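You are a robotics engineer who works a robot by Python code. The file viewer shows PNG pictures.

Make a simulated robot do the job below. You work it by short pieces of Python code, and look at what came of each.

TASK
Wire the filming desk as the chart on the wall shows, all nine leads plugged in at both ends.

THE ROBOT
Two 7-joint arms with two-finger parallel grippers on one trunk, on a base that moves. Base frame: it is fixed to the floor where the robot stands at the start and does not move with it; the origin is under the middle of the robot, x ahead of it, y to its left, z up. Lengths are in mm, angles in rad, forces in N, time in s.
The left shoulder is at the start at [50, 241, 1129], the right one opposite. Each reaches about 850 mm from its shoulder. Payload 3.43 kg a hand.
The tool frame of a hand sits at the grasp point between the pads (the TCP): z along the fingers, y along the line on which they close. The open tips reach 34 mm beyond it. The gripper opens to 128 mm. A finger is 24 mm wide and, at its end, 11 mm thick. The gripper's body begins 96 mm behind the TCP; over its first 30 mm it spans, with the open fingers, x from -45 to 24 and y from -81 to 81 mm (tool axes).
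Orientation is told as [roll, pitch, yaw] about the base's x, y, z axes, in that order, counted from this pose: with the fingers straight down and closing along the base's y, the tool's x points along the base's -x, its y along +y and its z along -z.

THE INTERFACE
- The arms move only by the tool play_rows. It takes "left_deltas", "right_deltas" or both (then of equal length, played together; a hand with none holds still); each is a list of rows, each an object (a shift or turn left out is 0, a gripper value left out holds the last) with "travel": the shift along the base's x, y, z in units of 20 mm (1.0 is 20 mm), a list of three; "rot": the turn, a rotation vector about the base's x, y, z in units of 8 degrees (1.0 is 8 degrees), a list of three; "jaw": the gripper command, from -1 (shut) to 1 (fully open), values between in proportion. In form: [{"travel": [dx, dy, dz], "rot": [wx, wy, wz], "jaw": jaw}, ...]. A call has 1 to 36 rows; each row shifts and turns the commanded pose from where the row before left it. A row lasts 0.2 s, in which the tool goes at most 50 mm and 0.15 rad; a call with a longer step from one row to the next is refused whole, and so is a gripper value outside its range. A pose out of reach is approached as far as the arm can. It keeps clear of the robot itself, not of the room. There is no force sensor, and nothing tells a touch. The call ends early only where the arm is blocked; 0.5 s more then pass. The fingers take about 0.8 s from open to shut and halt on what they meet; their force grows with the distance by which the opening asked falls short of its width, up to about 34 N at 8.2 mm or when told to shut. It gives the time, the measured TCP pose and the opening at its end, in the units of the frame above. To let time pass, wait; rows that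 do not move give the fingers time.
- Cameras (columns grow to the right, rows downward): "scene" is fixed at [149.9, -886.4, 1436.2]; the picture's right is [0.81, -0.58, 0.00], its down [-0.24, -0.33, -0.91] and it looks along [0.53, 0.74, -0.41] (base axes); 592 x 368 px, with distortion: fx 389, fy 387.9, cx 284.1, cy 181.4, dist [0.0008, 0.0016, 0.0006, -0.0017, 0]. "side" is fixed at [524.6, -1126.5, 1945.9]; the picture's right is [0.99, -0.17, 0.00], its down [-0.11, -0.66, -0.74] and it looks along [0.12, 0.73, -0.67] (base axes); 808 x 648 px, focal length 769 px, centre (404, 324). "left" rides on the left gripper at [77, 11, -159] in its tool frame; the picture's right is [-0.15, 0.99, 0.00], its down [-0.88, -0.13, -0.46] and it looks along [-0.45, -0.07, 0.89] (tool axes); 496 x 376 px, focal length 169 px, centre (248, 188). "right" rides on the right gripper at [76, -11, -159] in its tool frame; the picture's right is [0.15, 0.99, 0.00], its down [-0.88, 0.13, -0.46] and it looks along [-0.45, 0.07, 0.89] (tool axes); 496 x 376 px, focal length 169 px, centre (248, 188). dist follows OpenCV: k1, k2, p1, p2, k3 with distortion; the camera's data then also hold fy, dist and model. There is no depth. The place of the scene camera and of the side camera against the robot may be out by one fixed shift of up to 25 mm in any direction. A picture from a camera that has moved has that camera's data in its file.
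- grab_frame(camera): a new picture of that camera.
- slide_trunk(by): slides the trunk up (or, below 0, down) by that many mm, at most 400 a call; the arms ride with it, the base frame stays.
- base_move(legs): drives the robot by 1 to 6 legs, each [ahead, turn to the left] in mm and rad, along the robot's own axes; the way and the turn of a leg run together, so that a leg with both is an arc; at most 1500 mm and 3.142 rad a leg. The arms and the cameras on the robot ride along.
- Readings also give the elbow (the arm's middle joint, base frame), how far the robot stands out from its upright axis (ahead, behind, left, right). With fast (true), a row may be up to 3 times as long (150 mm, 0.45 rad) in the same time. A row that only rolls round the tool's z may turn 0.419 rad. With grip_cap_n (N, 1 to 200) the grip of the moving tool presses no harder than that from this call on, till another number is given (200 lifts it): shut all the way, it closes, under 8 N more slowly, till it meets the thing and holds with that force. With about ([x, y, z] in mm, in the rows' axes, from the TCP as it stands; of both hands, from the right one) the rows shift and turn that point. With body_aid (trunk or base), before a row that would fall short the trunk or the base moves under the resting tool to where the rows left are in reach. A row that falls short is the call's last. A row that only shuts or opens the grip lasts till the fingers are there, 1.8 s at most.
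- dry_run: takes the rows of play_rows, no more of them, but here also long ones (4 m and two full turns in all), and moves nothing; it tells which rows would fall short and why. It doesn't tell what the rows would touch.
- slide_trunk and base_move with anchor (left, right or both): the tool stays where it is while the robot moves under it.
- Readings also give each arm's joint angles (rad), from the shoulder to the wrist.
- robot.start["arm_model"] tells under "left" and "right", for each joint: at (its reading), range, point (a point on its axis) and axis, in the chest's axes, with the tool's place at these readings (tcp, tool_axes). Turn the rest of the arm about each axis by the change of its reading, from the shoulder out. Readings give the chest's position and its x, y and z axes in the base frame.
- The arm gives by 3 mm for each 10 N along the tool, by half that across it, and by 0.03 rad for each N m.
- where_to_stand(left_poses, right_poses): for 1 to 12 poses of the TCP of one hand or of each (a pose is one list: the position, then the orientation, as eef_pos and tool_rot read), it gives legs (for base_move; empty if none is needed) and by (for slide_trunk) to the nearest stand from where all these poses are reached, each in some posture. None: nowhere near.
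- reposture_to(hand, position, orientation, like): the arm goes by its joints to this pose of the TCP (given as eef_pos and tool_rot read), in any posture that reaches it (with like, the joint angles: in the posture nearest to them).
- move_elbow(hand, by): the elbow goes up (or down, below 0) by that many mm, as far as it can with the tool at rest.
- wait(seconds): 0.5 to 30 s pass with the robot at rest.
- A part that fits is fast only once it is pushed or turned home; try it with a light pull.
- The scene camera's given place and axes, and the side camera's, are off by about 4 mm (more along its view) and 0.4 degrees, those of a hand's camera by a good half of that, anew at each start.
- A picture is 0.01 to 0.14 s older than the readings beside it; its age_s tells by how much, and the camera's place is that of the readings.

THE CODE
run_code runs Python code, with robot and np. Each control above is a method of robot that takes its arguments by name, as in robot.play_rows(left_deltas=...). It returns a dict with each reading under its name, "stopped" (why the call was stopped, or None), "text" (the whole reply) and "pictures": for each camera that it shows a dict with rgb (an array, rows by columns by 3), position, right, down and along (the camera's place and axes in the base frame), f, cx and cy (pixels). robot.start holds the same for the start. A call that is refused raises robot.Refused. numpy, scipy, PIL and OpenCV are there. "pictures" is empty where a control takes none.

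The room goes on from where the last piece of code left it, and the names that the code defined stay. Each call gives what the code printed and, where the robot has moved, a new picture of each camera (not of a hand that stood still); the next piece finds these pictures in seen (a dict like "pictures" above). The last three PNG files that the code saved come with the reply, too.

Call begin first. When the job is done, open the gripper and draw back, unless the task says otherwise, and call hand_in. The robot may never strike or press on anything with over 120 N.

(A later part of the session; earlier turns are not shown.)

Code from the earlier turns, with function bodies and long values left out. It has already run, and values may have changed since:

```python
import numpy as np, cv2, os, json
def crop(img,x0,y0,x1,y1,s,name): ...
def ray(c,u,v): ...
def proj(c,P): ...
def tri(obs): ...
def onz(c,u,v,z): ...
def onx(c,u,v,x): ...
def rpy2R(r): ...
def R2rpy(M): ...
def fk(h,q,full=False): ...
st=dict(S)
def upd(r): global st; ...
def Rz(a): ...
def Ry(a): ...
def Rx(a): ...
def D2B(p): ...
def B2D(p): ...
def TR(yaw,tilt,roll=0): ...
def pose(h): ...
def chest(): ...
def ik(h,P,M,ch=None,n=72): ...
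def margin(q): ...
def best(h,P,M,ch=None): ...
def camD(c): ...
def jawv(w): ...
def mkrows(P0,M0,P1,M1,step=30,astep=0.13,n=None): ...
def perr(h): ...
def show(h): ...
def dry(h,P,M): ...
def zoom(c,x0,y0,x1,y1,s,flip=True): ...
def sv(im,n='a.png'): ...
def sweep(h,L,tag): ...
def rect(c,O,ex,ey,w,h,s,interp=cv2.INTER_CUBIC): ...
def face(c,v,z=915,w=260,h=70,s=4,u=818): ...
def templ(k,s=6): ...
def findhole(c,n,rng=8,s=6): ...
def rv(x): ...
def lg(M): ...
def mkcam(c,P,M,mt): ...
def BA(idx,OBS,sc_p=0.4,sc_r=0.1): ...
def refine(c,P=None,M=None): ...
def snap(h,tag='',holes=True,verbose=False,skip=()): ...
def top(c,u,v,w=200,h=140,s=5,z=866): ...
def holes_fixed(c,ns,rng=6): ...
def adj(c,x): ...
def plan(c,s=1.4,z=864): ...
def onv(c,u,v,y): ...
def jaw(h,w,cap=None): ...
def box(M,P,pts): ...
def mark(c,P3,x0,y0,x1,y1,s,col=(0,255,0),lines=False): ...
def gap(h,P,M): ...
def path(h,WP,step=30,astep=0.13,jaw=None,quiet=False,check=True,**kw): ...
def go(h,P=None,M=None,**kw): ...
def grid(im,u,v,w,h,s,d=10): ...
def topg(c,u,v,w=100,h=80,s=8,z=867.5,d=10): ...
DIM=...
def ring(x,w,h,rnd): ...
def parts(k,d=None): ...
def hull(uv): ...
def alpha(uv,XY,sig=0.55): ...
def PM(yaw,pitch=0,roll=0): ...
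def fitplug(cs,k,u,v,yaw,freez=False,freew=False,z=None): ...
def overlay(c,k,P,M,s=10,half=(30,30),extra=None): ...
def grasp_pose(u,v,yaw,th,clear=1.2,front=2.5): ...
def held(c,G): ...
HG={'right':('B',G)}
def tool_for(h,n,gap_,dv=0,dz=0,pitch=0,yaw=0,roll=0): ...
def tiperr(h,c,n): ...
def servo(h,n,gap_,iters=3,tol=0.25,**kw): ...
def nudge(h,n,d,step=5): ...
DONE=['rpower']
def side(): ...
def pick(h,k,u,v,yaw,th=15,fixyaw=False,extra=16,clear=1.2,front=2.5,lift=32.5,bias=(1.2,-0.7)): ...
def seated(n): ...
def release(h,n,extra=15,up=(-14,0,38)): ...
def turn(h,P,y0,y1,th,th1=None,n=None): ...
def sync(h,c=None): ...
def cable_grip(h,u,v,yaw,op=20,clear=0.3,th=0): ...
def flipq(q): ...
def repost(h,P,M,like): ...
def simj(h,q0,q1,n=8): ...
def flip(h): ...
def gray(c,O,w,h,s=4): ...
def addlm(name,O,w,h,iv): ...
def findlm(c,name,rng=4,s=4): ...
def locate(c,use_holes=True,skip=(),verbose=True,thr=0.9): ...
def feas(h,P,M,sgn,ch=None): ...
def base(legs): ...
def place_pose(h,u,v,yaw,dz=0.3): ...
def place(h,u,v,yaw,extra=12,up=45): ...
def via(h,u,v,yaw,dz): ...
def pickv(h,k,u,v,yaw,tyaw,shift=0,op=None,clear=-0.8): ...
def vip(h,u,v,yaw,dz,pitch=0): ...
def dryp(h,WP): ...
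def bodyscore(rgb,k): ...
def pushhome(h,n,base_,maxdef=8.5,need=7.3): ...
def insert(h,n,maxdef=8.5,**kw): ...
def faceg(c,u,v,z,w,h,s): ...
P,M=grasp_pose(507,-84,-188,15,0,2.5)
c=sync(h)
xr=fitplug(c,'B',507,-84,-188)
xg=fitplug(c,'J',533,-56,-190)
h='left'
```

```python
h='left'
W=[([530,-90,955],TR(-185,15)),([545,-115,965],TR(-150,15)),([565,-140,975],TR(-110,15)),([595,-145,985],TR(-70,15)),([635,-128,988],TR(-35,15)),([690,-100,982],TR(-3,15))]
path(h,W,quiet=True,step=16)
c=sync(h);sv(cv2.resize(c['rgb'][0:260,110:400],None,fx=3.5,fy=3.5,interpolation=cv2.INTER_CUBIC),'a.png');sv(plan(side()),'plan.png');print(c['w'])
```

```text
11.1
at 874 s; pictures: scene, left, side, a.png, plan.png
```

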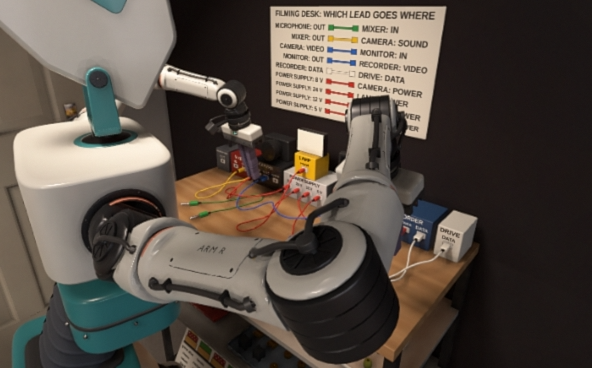

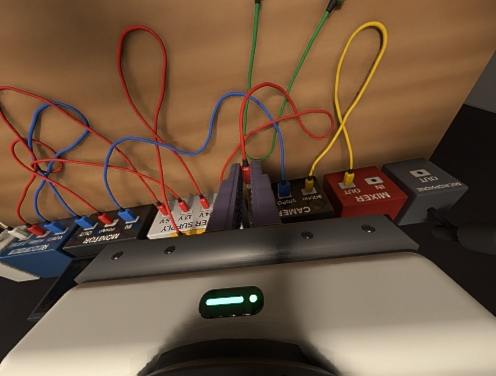

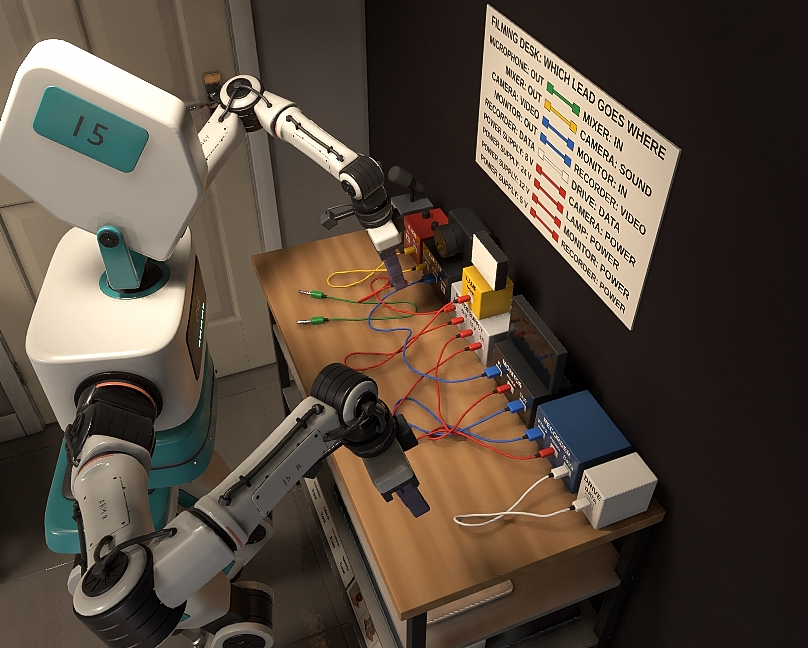

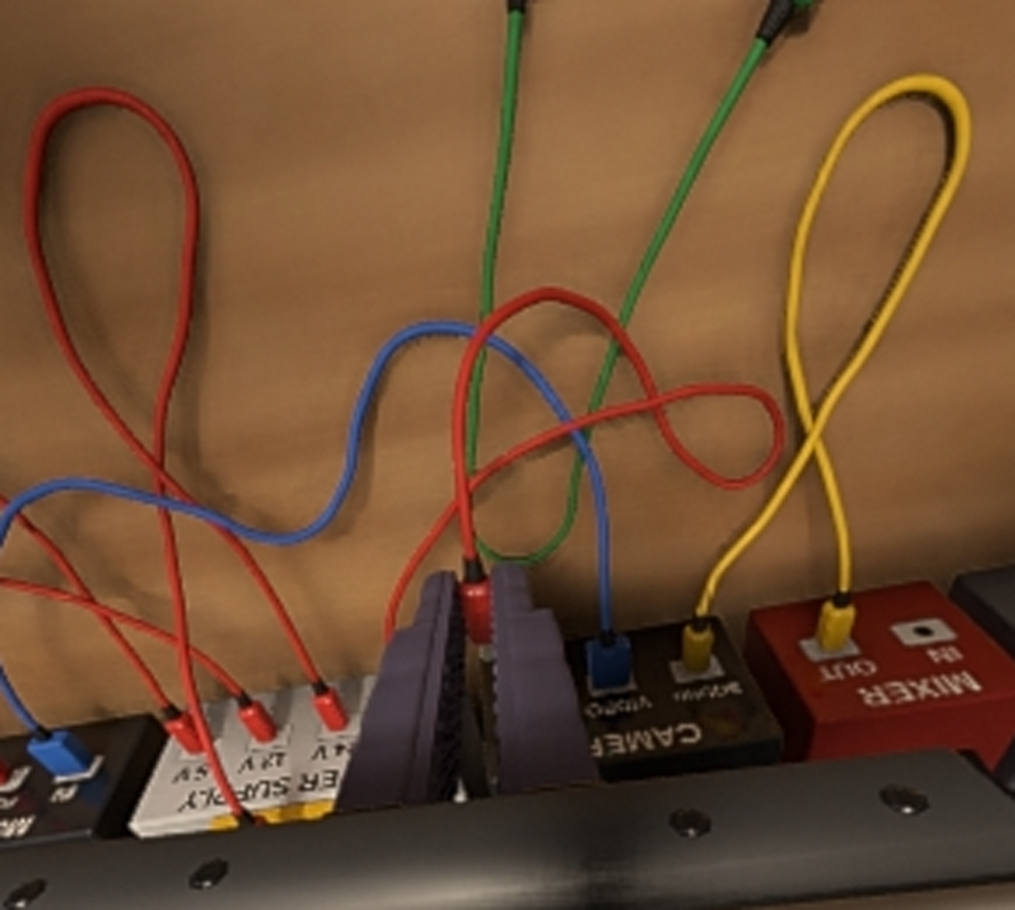

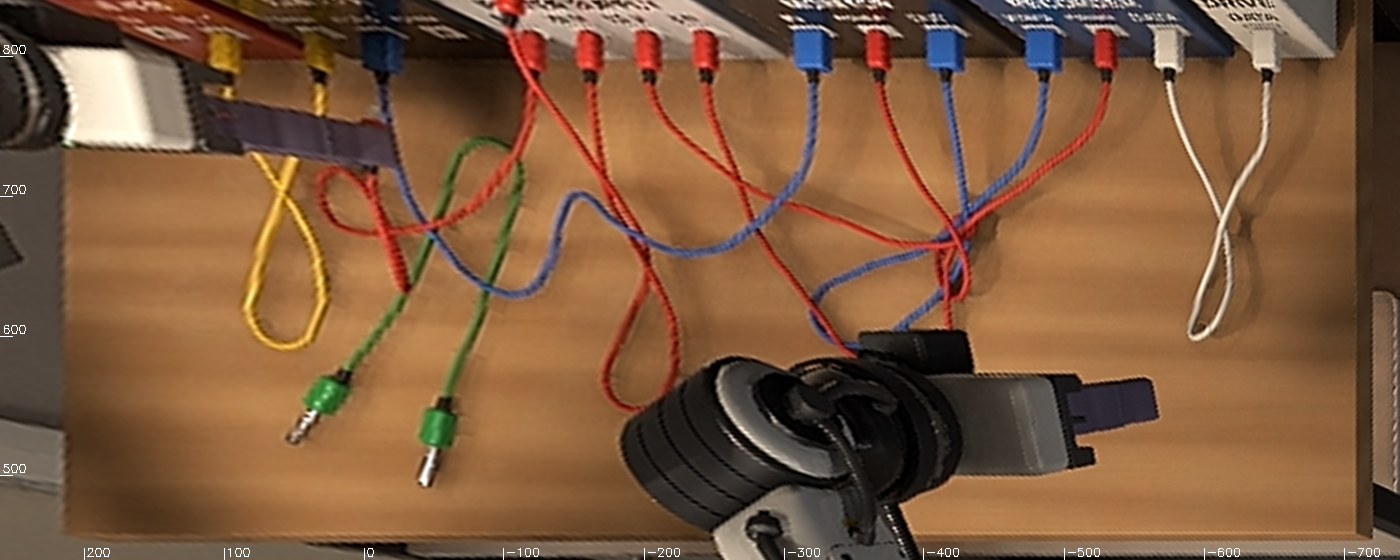

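```python
h='left'
P,M=tool_for(h,'cpower',22)
path(h,[(P+[-10,0,26],M),(P,M)],quiet=True,step=14)
c=sync(h);print(tiperr(h,c,'cpower'),c['nh'])
sv(np.hstack([overlay(v,'B',*held(c,HG[h][1]),s=8,half=(35,35)) for v in (c,side())]),'d.png')
```

```text
(array([-21.98,  -0.7 ,   0.03]), array([-0.01,  0.09,  0.05])) 11
at 875 s; pictures: scene, left, side, d.png
```

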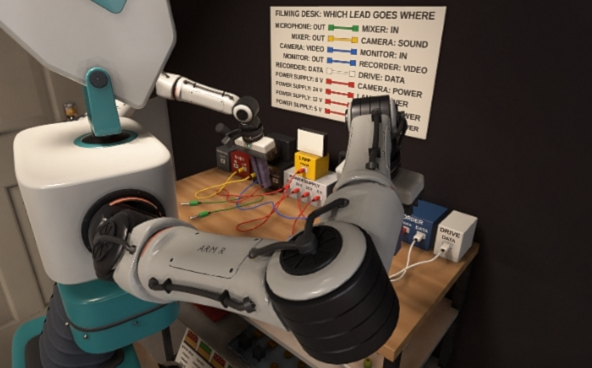

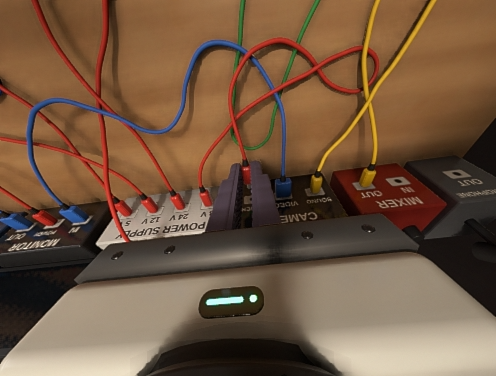

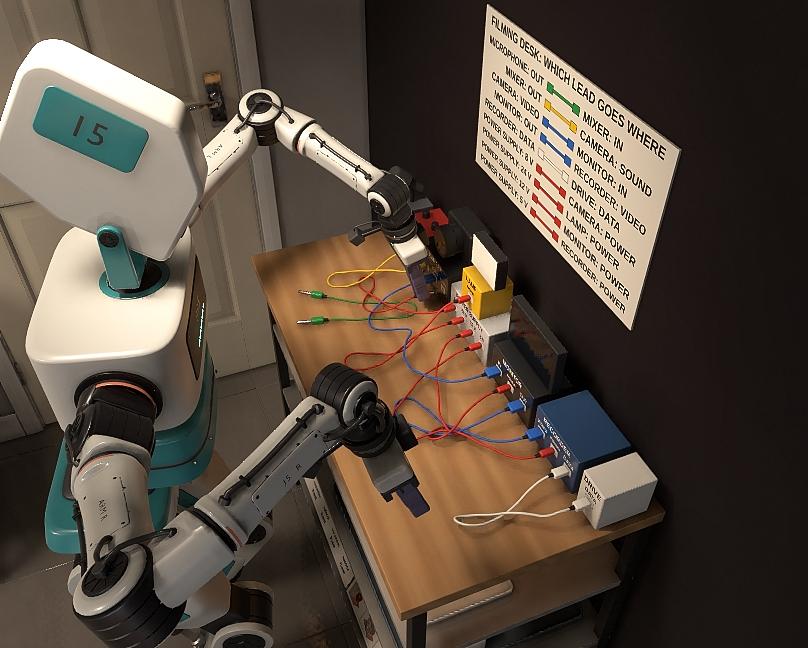

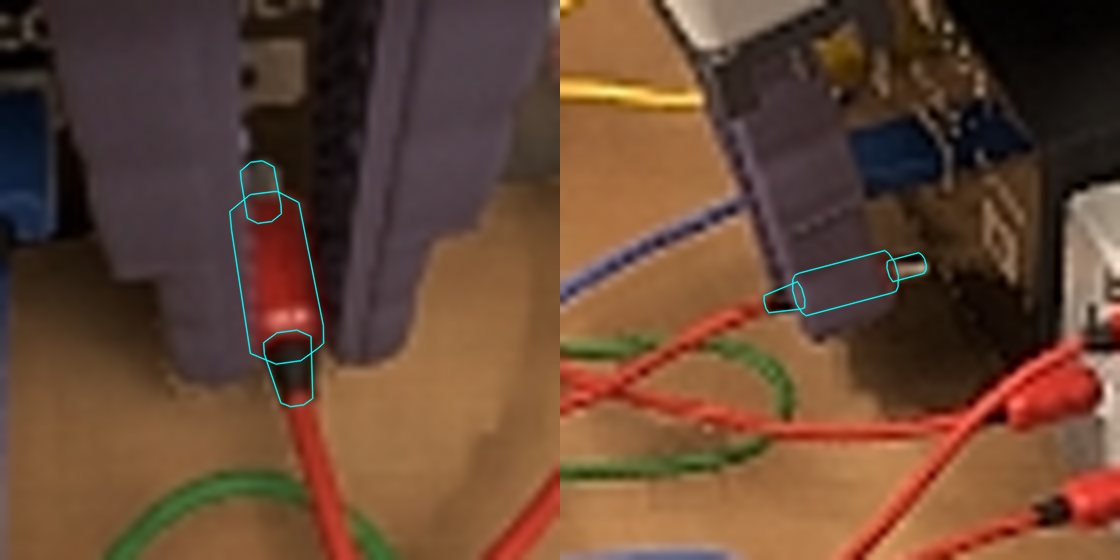

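```python
h='left'
home,c=insert(h,'cpower')
sv(np.hstack([overlay(v,'B',*seated('cpower'),s=8,half=(30,30)) for v in (c,side())]),'d.png')
```

```text
start [-5.41  0.56 -0.55] [-0.03  0.    0.08] 11
pre [-4.13  0.34 -0.2 ] base [ 0.51  0.7  -0.67]
-2.2,-0.4,1.1|0.7 0.1,0.3,0.0|0.3 0.7,0.3,0.1|1.4 2.2,0.2,-0.0|1.9 3.3,0.3,0.0|2.7 3.7,0.3,-0.0|4.2 4.8,0.3,-0.0|4.9 8.2,0.3,-0.1|3.6 8.8,0.3,0.0|5.0 8.8,0.3,-0.0|6.3 ypr [-0.02 -1.32  0.17] w 11.1 HOME
pull [8.82 0.24 0.08] [ 1.25  0.   -0.41]
at 883 s; pictures: scene, left, side, d.png
```

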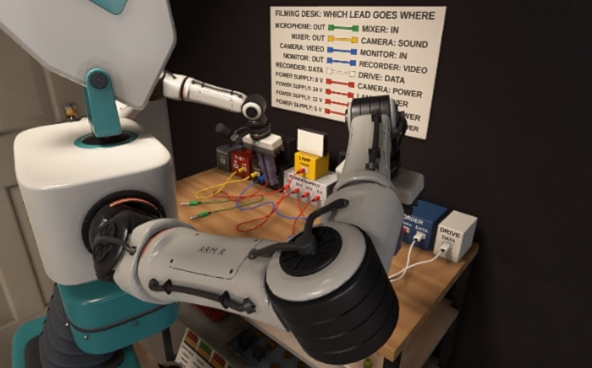

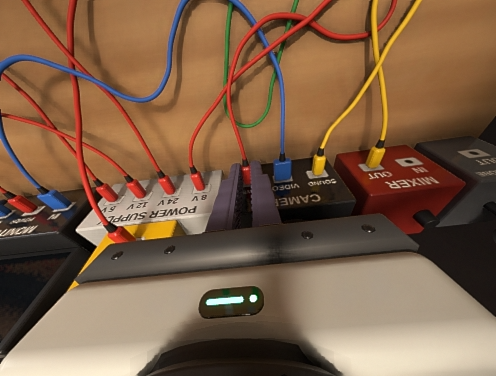

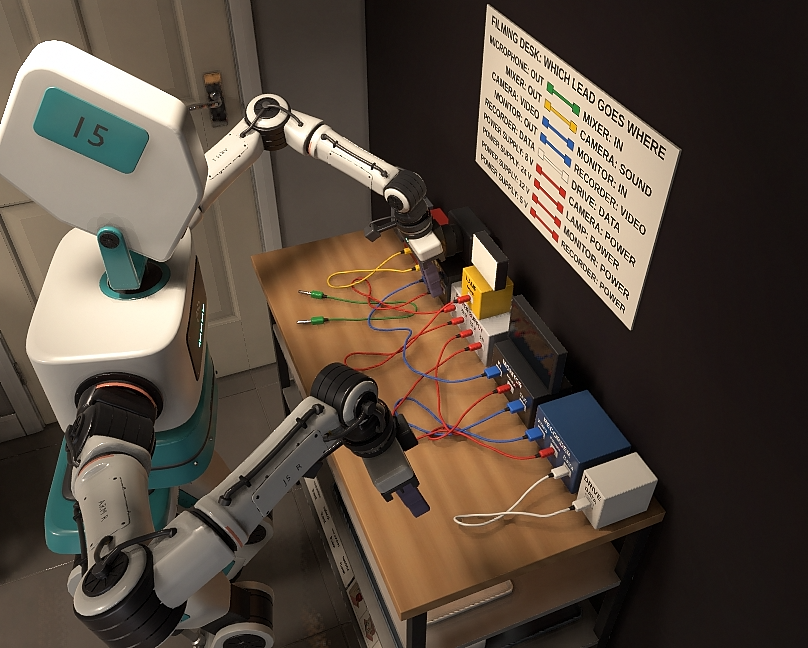

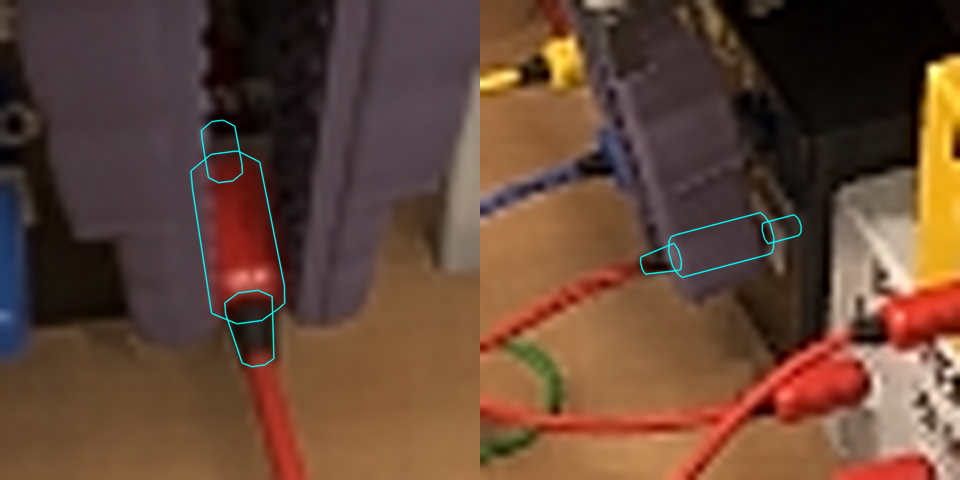

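```python
h='left'
release(h,'cpower',extra=12)
path(h,[([700,-70,1000],TR(0,15)),([610,0,1020],TR(0,12))],jaw=110,quiet=True);c=sync(h)
sv(topg(c,630,30,380,340,2.6,865,20),'b.png');sv(plan(side()),'plan.png');print(DONE)
```

```text
['rpower', '5V', 'rvideo', 'mout', '24V', '12V', 'lamp', 'mpower', 'min', 'cvideo', 'rdata', 'ddata', 'mixout', 'csound', '8V', 'cpower']
at 887 s; pictures: scene, left, side, seat.png, b.png, plan.png
```

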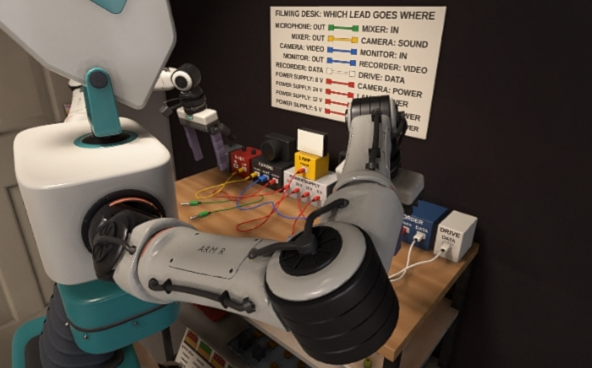

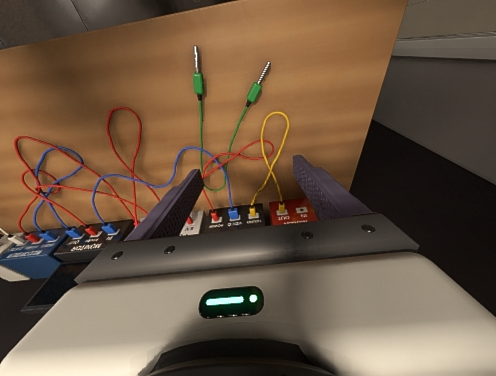

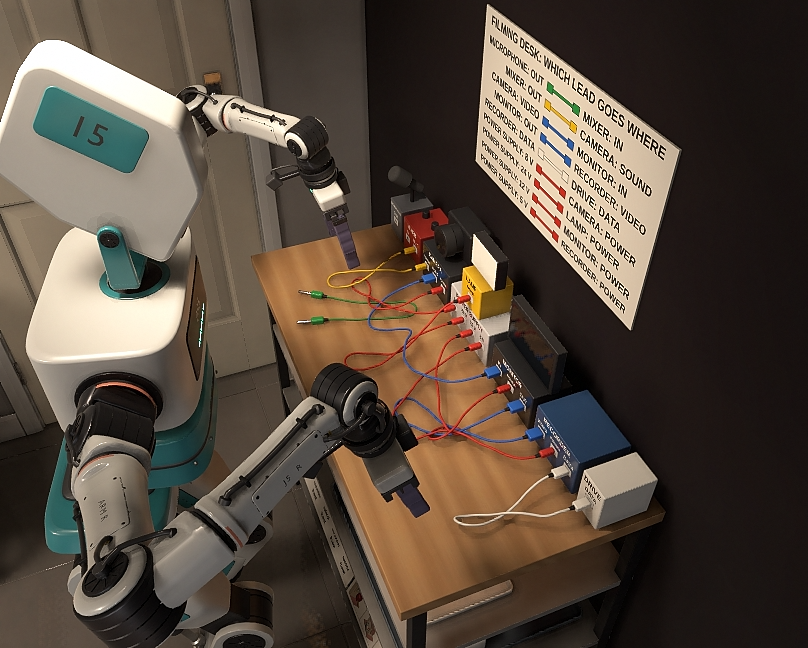

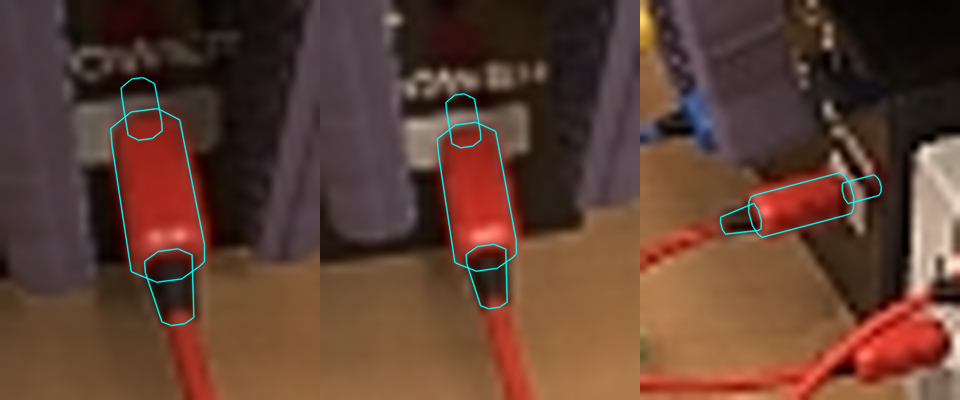

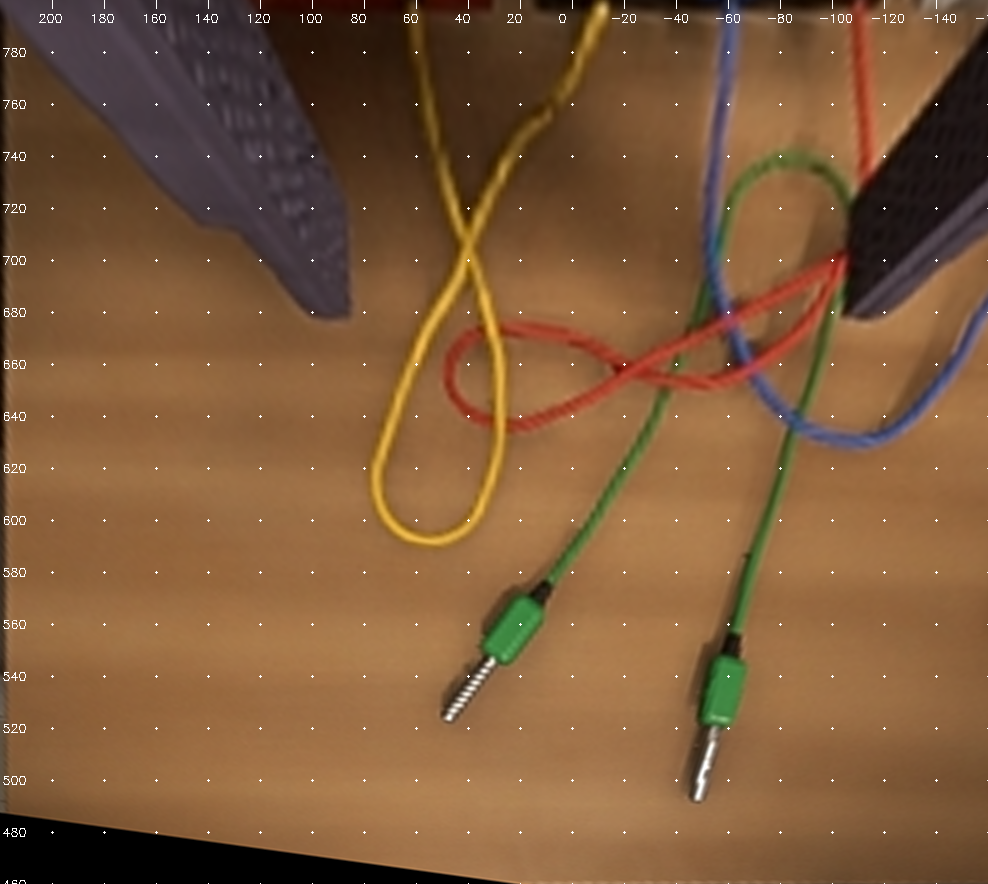

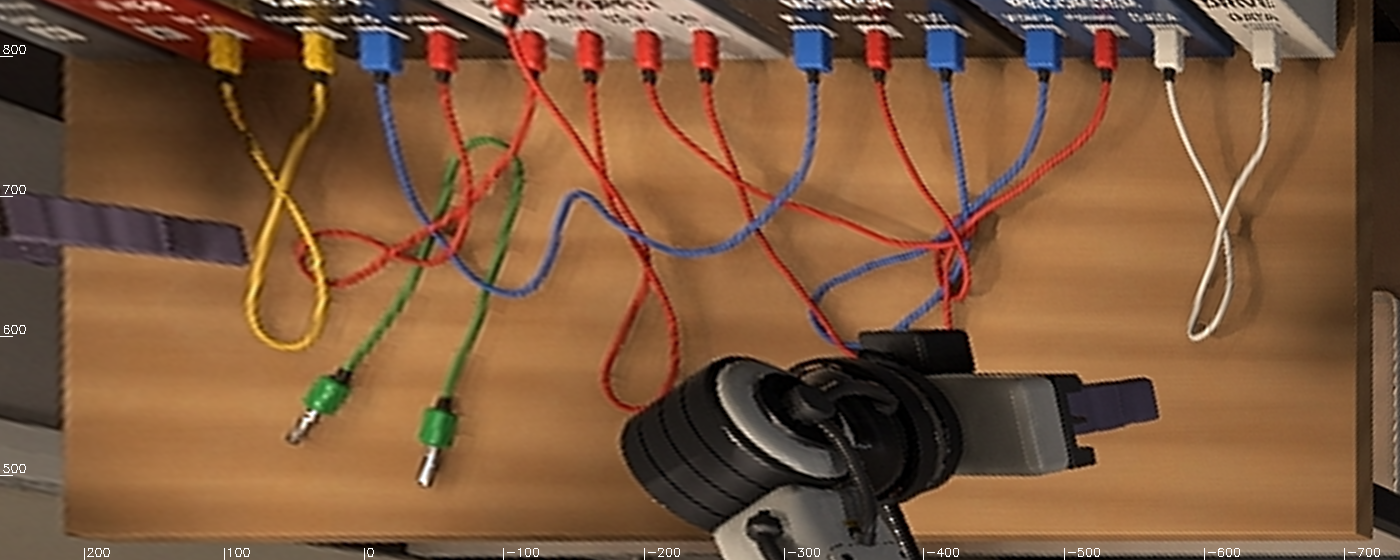

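```python
h='left'
jaw(h,46)
flip(h);print(st['left_joint angles'])
c=sync(h)
P,M=grasp_pose(556.5,22.5,142,28,-0.3,2.5)
W=turn(h,[570,20,1000],0,142,20,28)+[(P+[0,0,40],M),(P,M),(P+[0,0,40],M),([530,120,960],TR(120,28)),([490,230,1010],TR(105,28)),([560,170,1010],TR(50,28)),([650,110,990],TR(0,28)),([768,100,930],TR(0,28))]
print(dryp(h,W))
```

```text
left P [ 560.98   65.08 1061.  ] err [0.98 1.08 1.  ] [-0.05  0.   -0.08] w 45.5 q [ 2.42  1.6  -1.76  2.34 -1.41  1.88 -2.16] m 0.13
[2.423, 1.604, -1.756, 2.339, -1.412, 1.876, -2.157]
every row is in reach
at 895 s; pictures: scene, left, side
```

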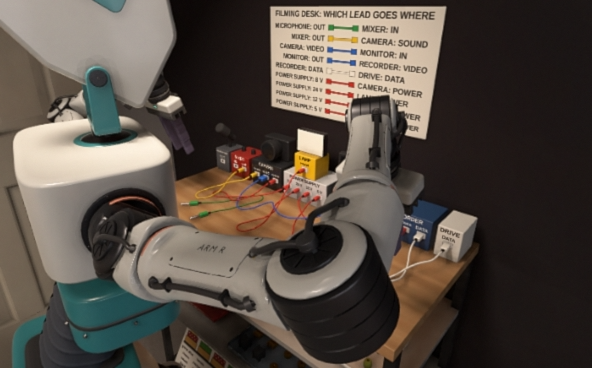

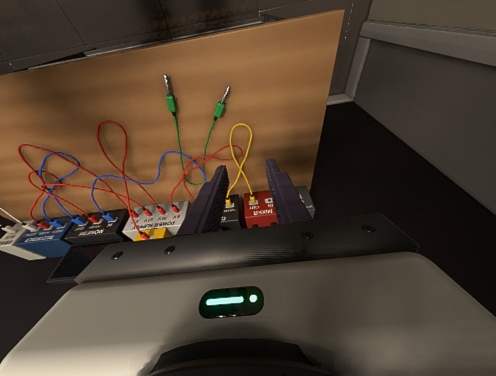

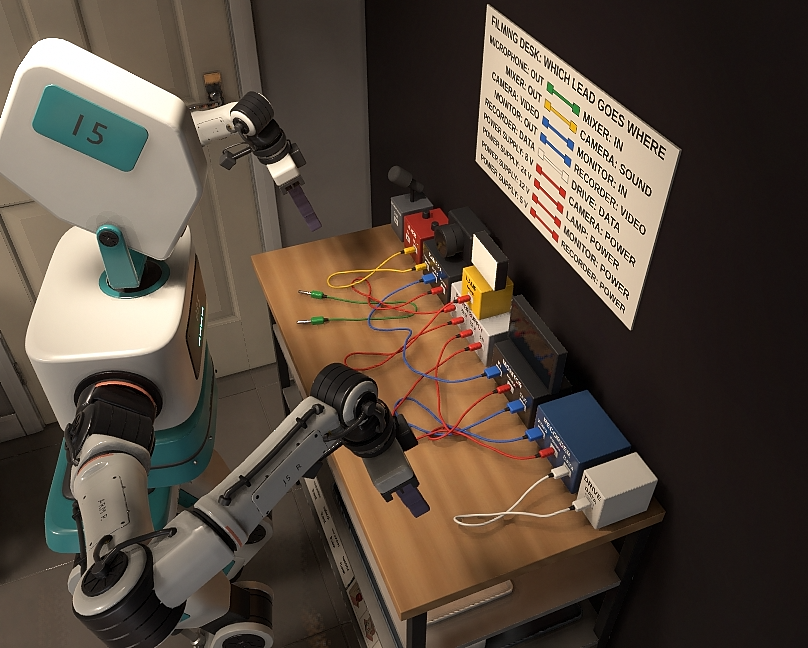

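```python
h='left'
P,M=grasp_pose(556.5,22.5,142,28,-0.3,2.5)
path(h,turn(h,[570,20,1000],0,142,20,28)+[(P+[0,0,36],M)],quiet=True)
c=sync(h);x=fitplug(c,'J',556.5,22.5,142);print(x,c['nh'],st['left_joint angles'])
sv(np.hstack([overlay(v,'J',np.r_[x[:2],x[3]],PM(x[2]),s=8,half=(40,40)) for v in (c,side())]),'d.png')
```

```text
[560.41  23.1  142.58 869.    14.  ] 0 [2.107, 0.944, -2.225, 1.857, -1.148, 1.752, 0.361]
at 900 s; pictures: scene, left, side, d.png
```

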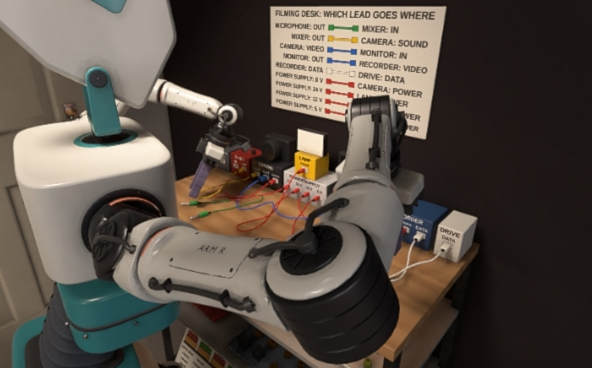

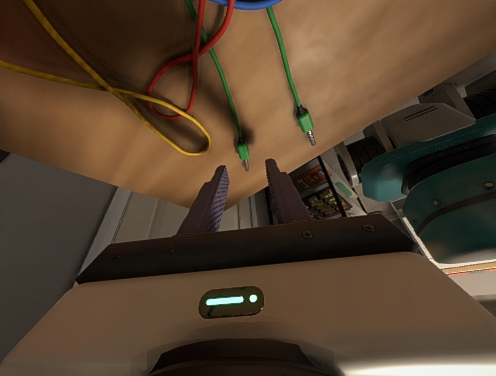

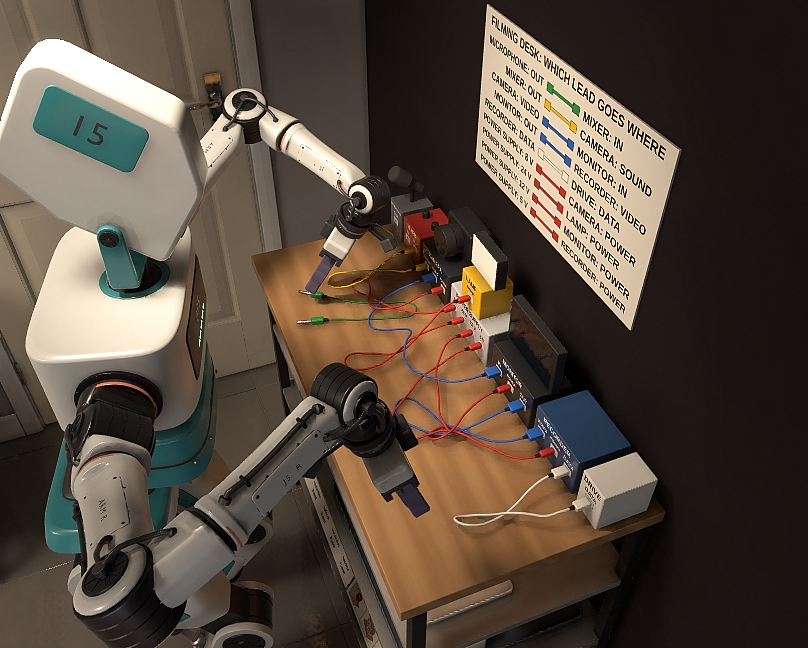

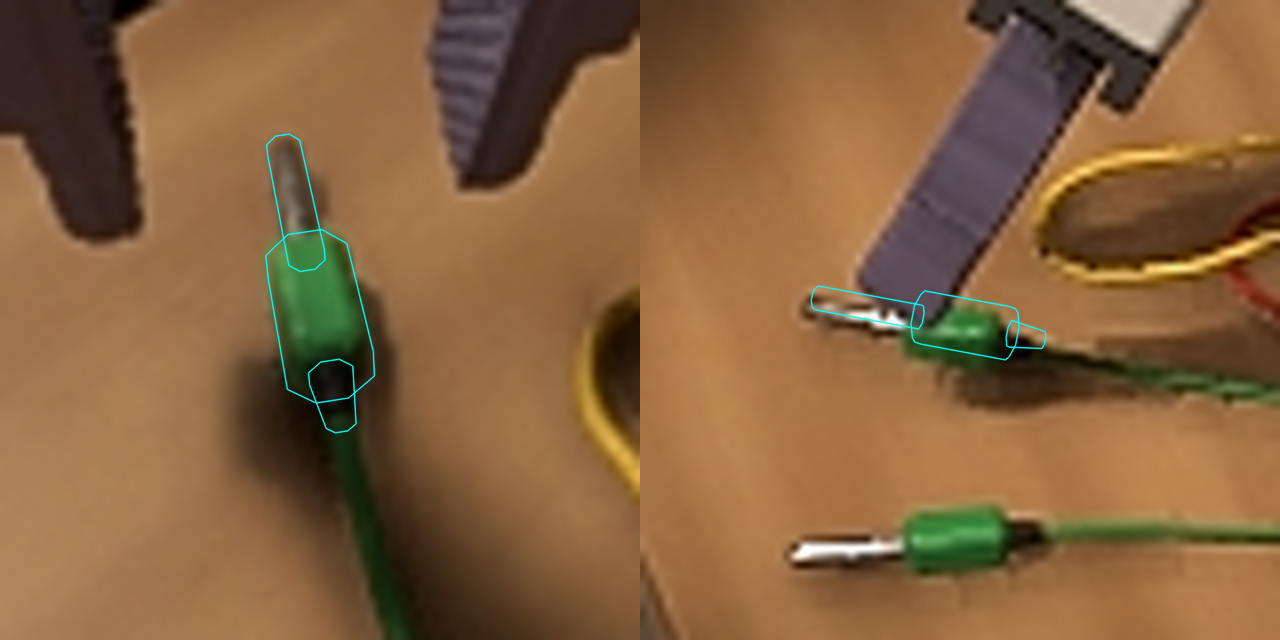

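```python
h='left'
e=pick(h,'J',560,23,142.3,th=28,extra=16,clear=-0.3,front=0.5,bias=(2.6,-1.1))
sv(np.hstack([overlay(v,'J',*held(e,HG[h][1]),s=8,half=(40,40)) for v in (e,side())]),'d.png')
```

```text
fit [560.76  22.59 142.62] guess 560 23 142.3
at grasp err [ 0.79  0.78 -1.1 ]
width 13.0
G [-1.56 -0.35 32.75]
at 904 s; pictures: scene, left, side, pick.png, d.png
```

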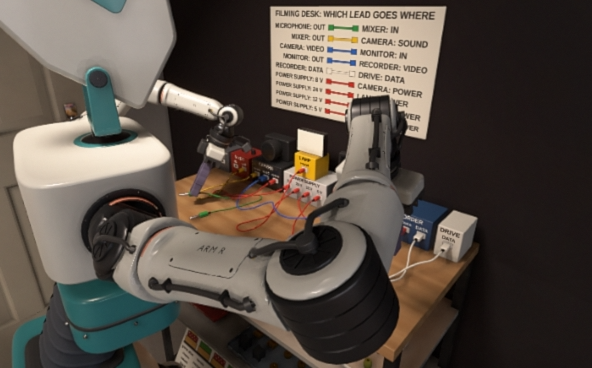

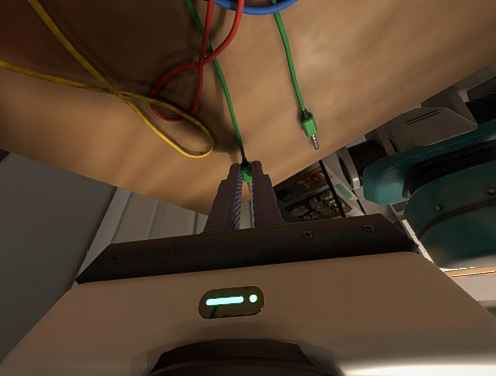

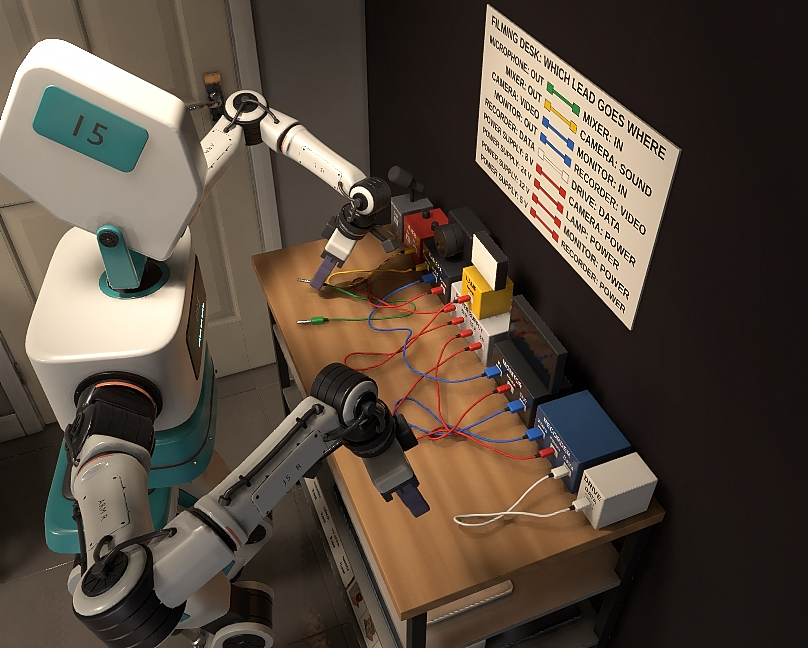

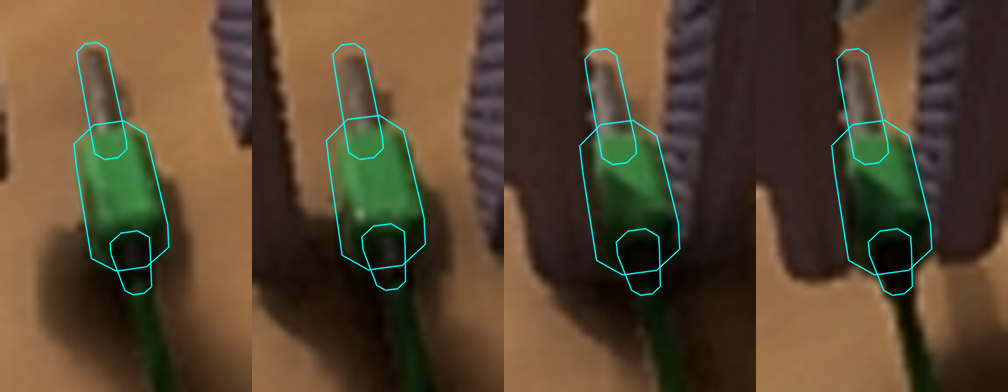

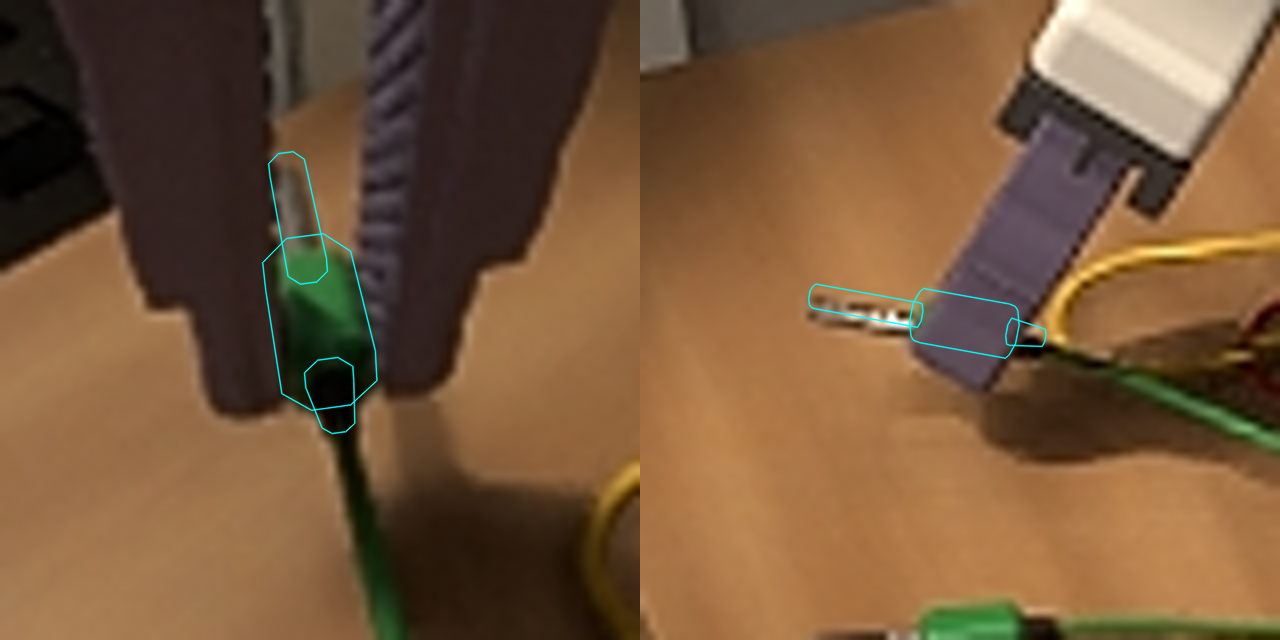

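```python
h='left'
DIM['J'][0]=DIM['J'][1]=13
path(h,[([545,55,945],TR(135,28)),([520,120,960],TR(120,28)),([495,190,985],TR(108,28))],quiet=True,step=14)
c=sync(h);sv(plan(side()),'plan.png');print(c['w'])
```

```text
Traceback (most recent call last):
  File "code114", line 3, in <module>
    path(h,[([545,55,945],TR(135,28)),([520,120,960],TR(120,28)),([495,190,985],TR(108,28))],quiet=True,step=14)
    ~~~~^^^^^^^^^^^^^^^^^^^^^^^^^^^^^^^^^^^^^^^^^^^^^^^^^^^^^^^^^^^^^^^^^^^^^^^^^^^^^^^^^^^^^^^^^^^^^^^^^^^^^^^^
  File "code16", line 21, in path
    if 'every row is in reach' not in t: raise Exception('dry run: '+t)
                                         ^^^^^^^^^^^^^^^^^^^^^^^^^^^^^^
Exception: dry run: left hand would fall short: row 12, 13, 14, 15, 16 (row 12: joint 3, 6 at its end (1 is at the shoulder); short by 10.0 mm and 0.017 rad; another posture of the arm reaches the last pose; with body_aid the robot looks for a place from which the rows are in reach)
at 904 s; pictures: scene, side
```

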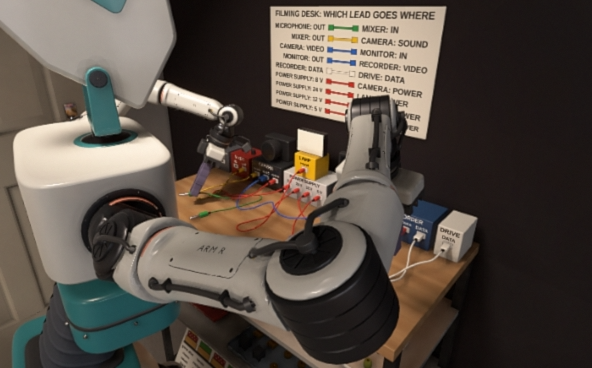

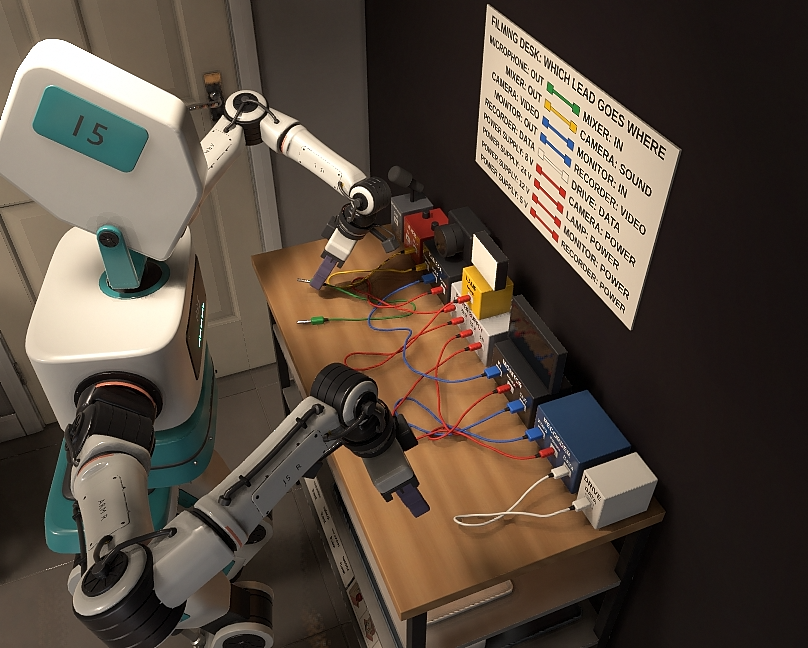

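```python
h='left'
path(h,[([548,55,955],TR(135,22)),([525,120,972],TR(120,12)),([500,190,990],TR(108,5))],quiet=True,step=14)
c=sync(h);sv(plan(side()),'plan.png');print(c['w'],st['left_joint angles'])
```

```text
13.0 [1.756, 1.911, -1.386, 2.203, -1.468, 1.962, -0.712]
at 908 s; pictures: scene, left, side, plan.png
```

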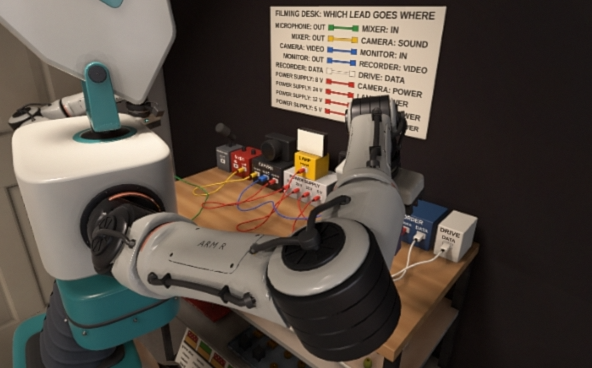

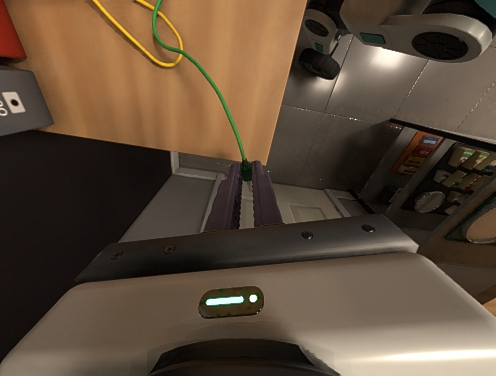

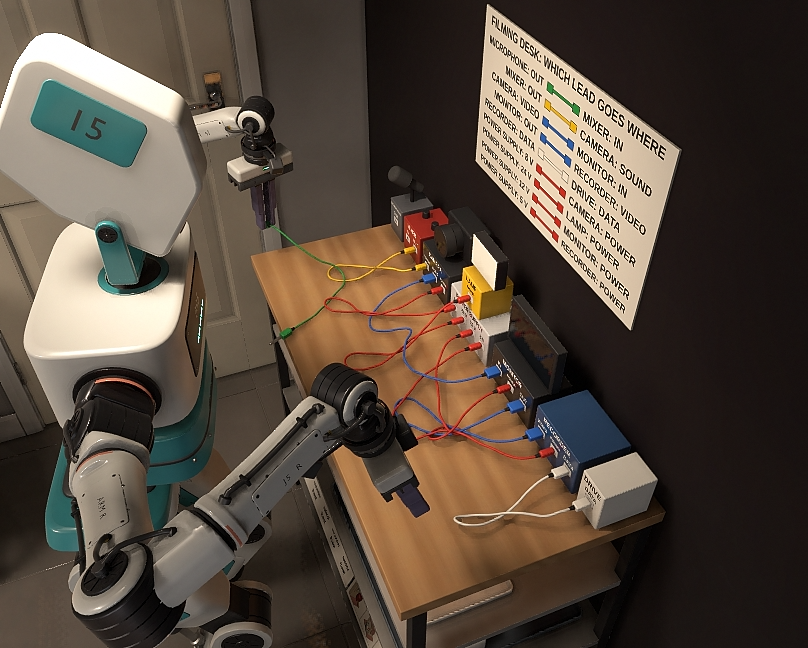

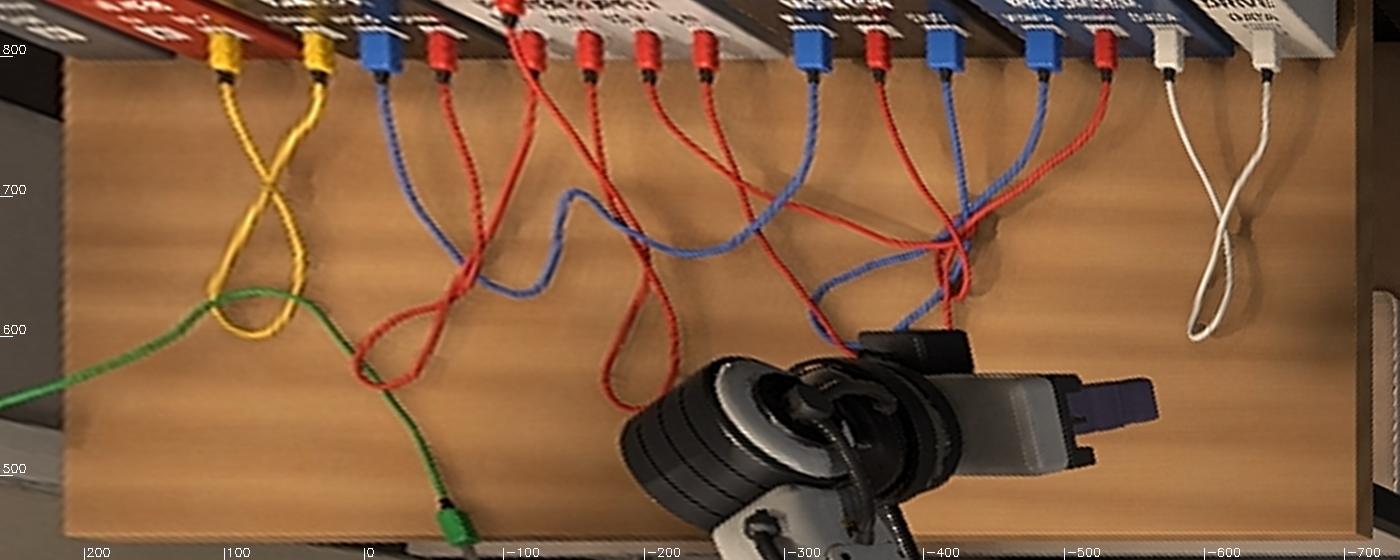

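```python
h='left'
path(h,[([550,225,1000],TR(90,6)),([630,265,1015],TR(65,10)),([680,290,1025],TR(52,14))],quiet=True,step=14)
c=sync(h);sv(plan(side()),'plan.png');print(c['w'],st['left_joint angles'])
```

```text
13.0 [1.522, 1.522, -1.117, 1.487, -1.836, 1.864, -2.1]
at 913 s; pictures: scene, left, side, plan.png
```

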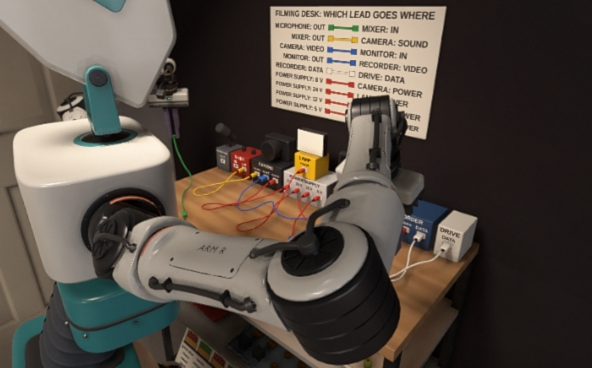

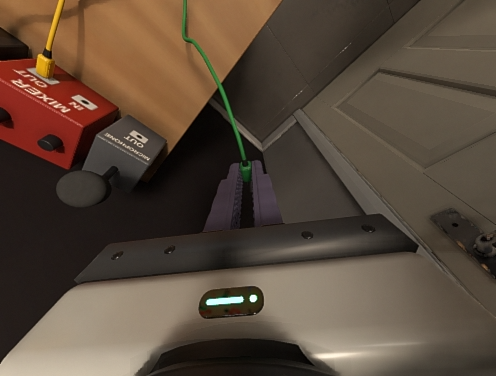

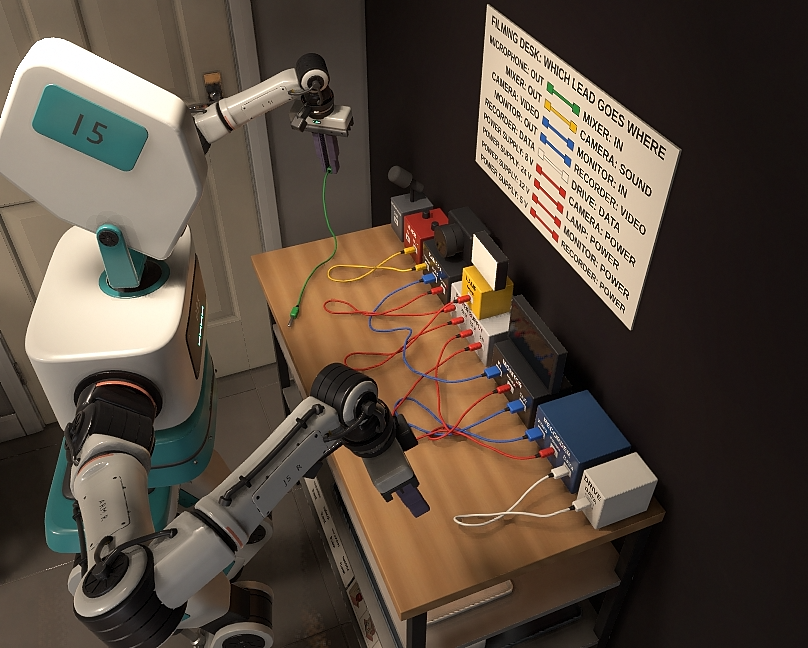

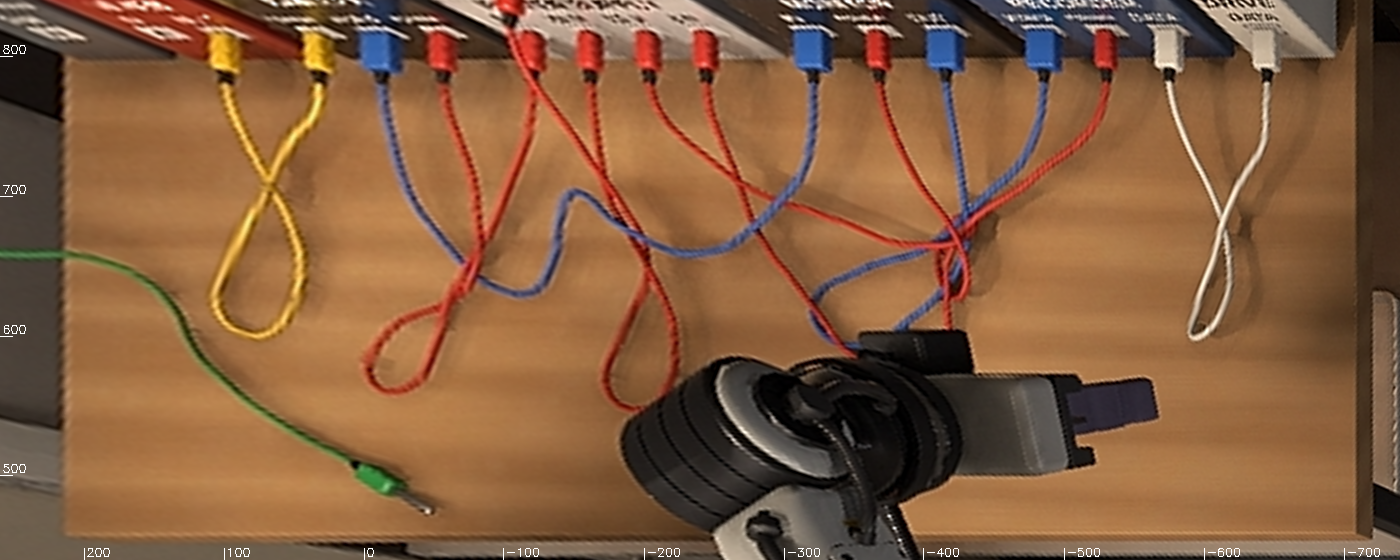

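```python
h='left'
print(tool_for(h,'mic',20)[0])
path(h,[([715,315,1045],TR(48,16))],quiet=True,step=10)
a=plan(side())[:,:600]
path(h,[([700,270,1030],TR(32,22)),([690,220,1010],TR(15,26))],quiet=True,step=10)
c=sync(h);sv(np.hstack([a,plan(side())[:,:600]]),'plan.png');print(c['w'],st['left_joint angles'])
```

```text
[717.34 172.81 928.05]
13.0 [1.435, 1.703, -1.143, 1.866, -1.745, 1.484, -2.47]
at 917 s; pictures: scene, left, side, plan.png
```

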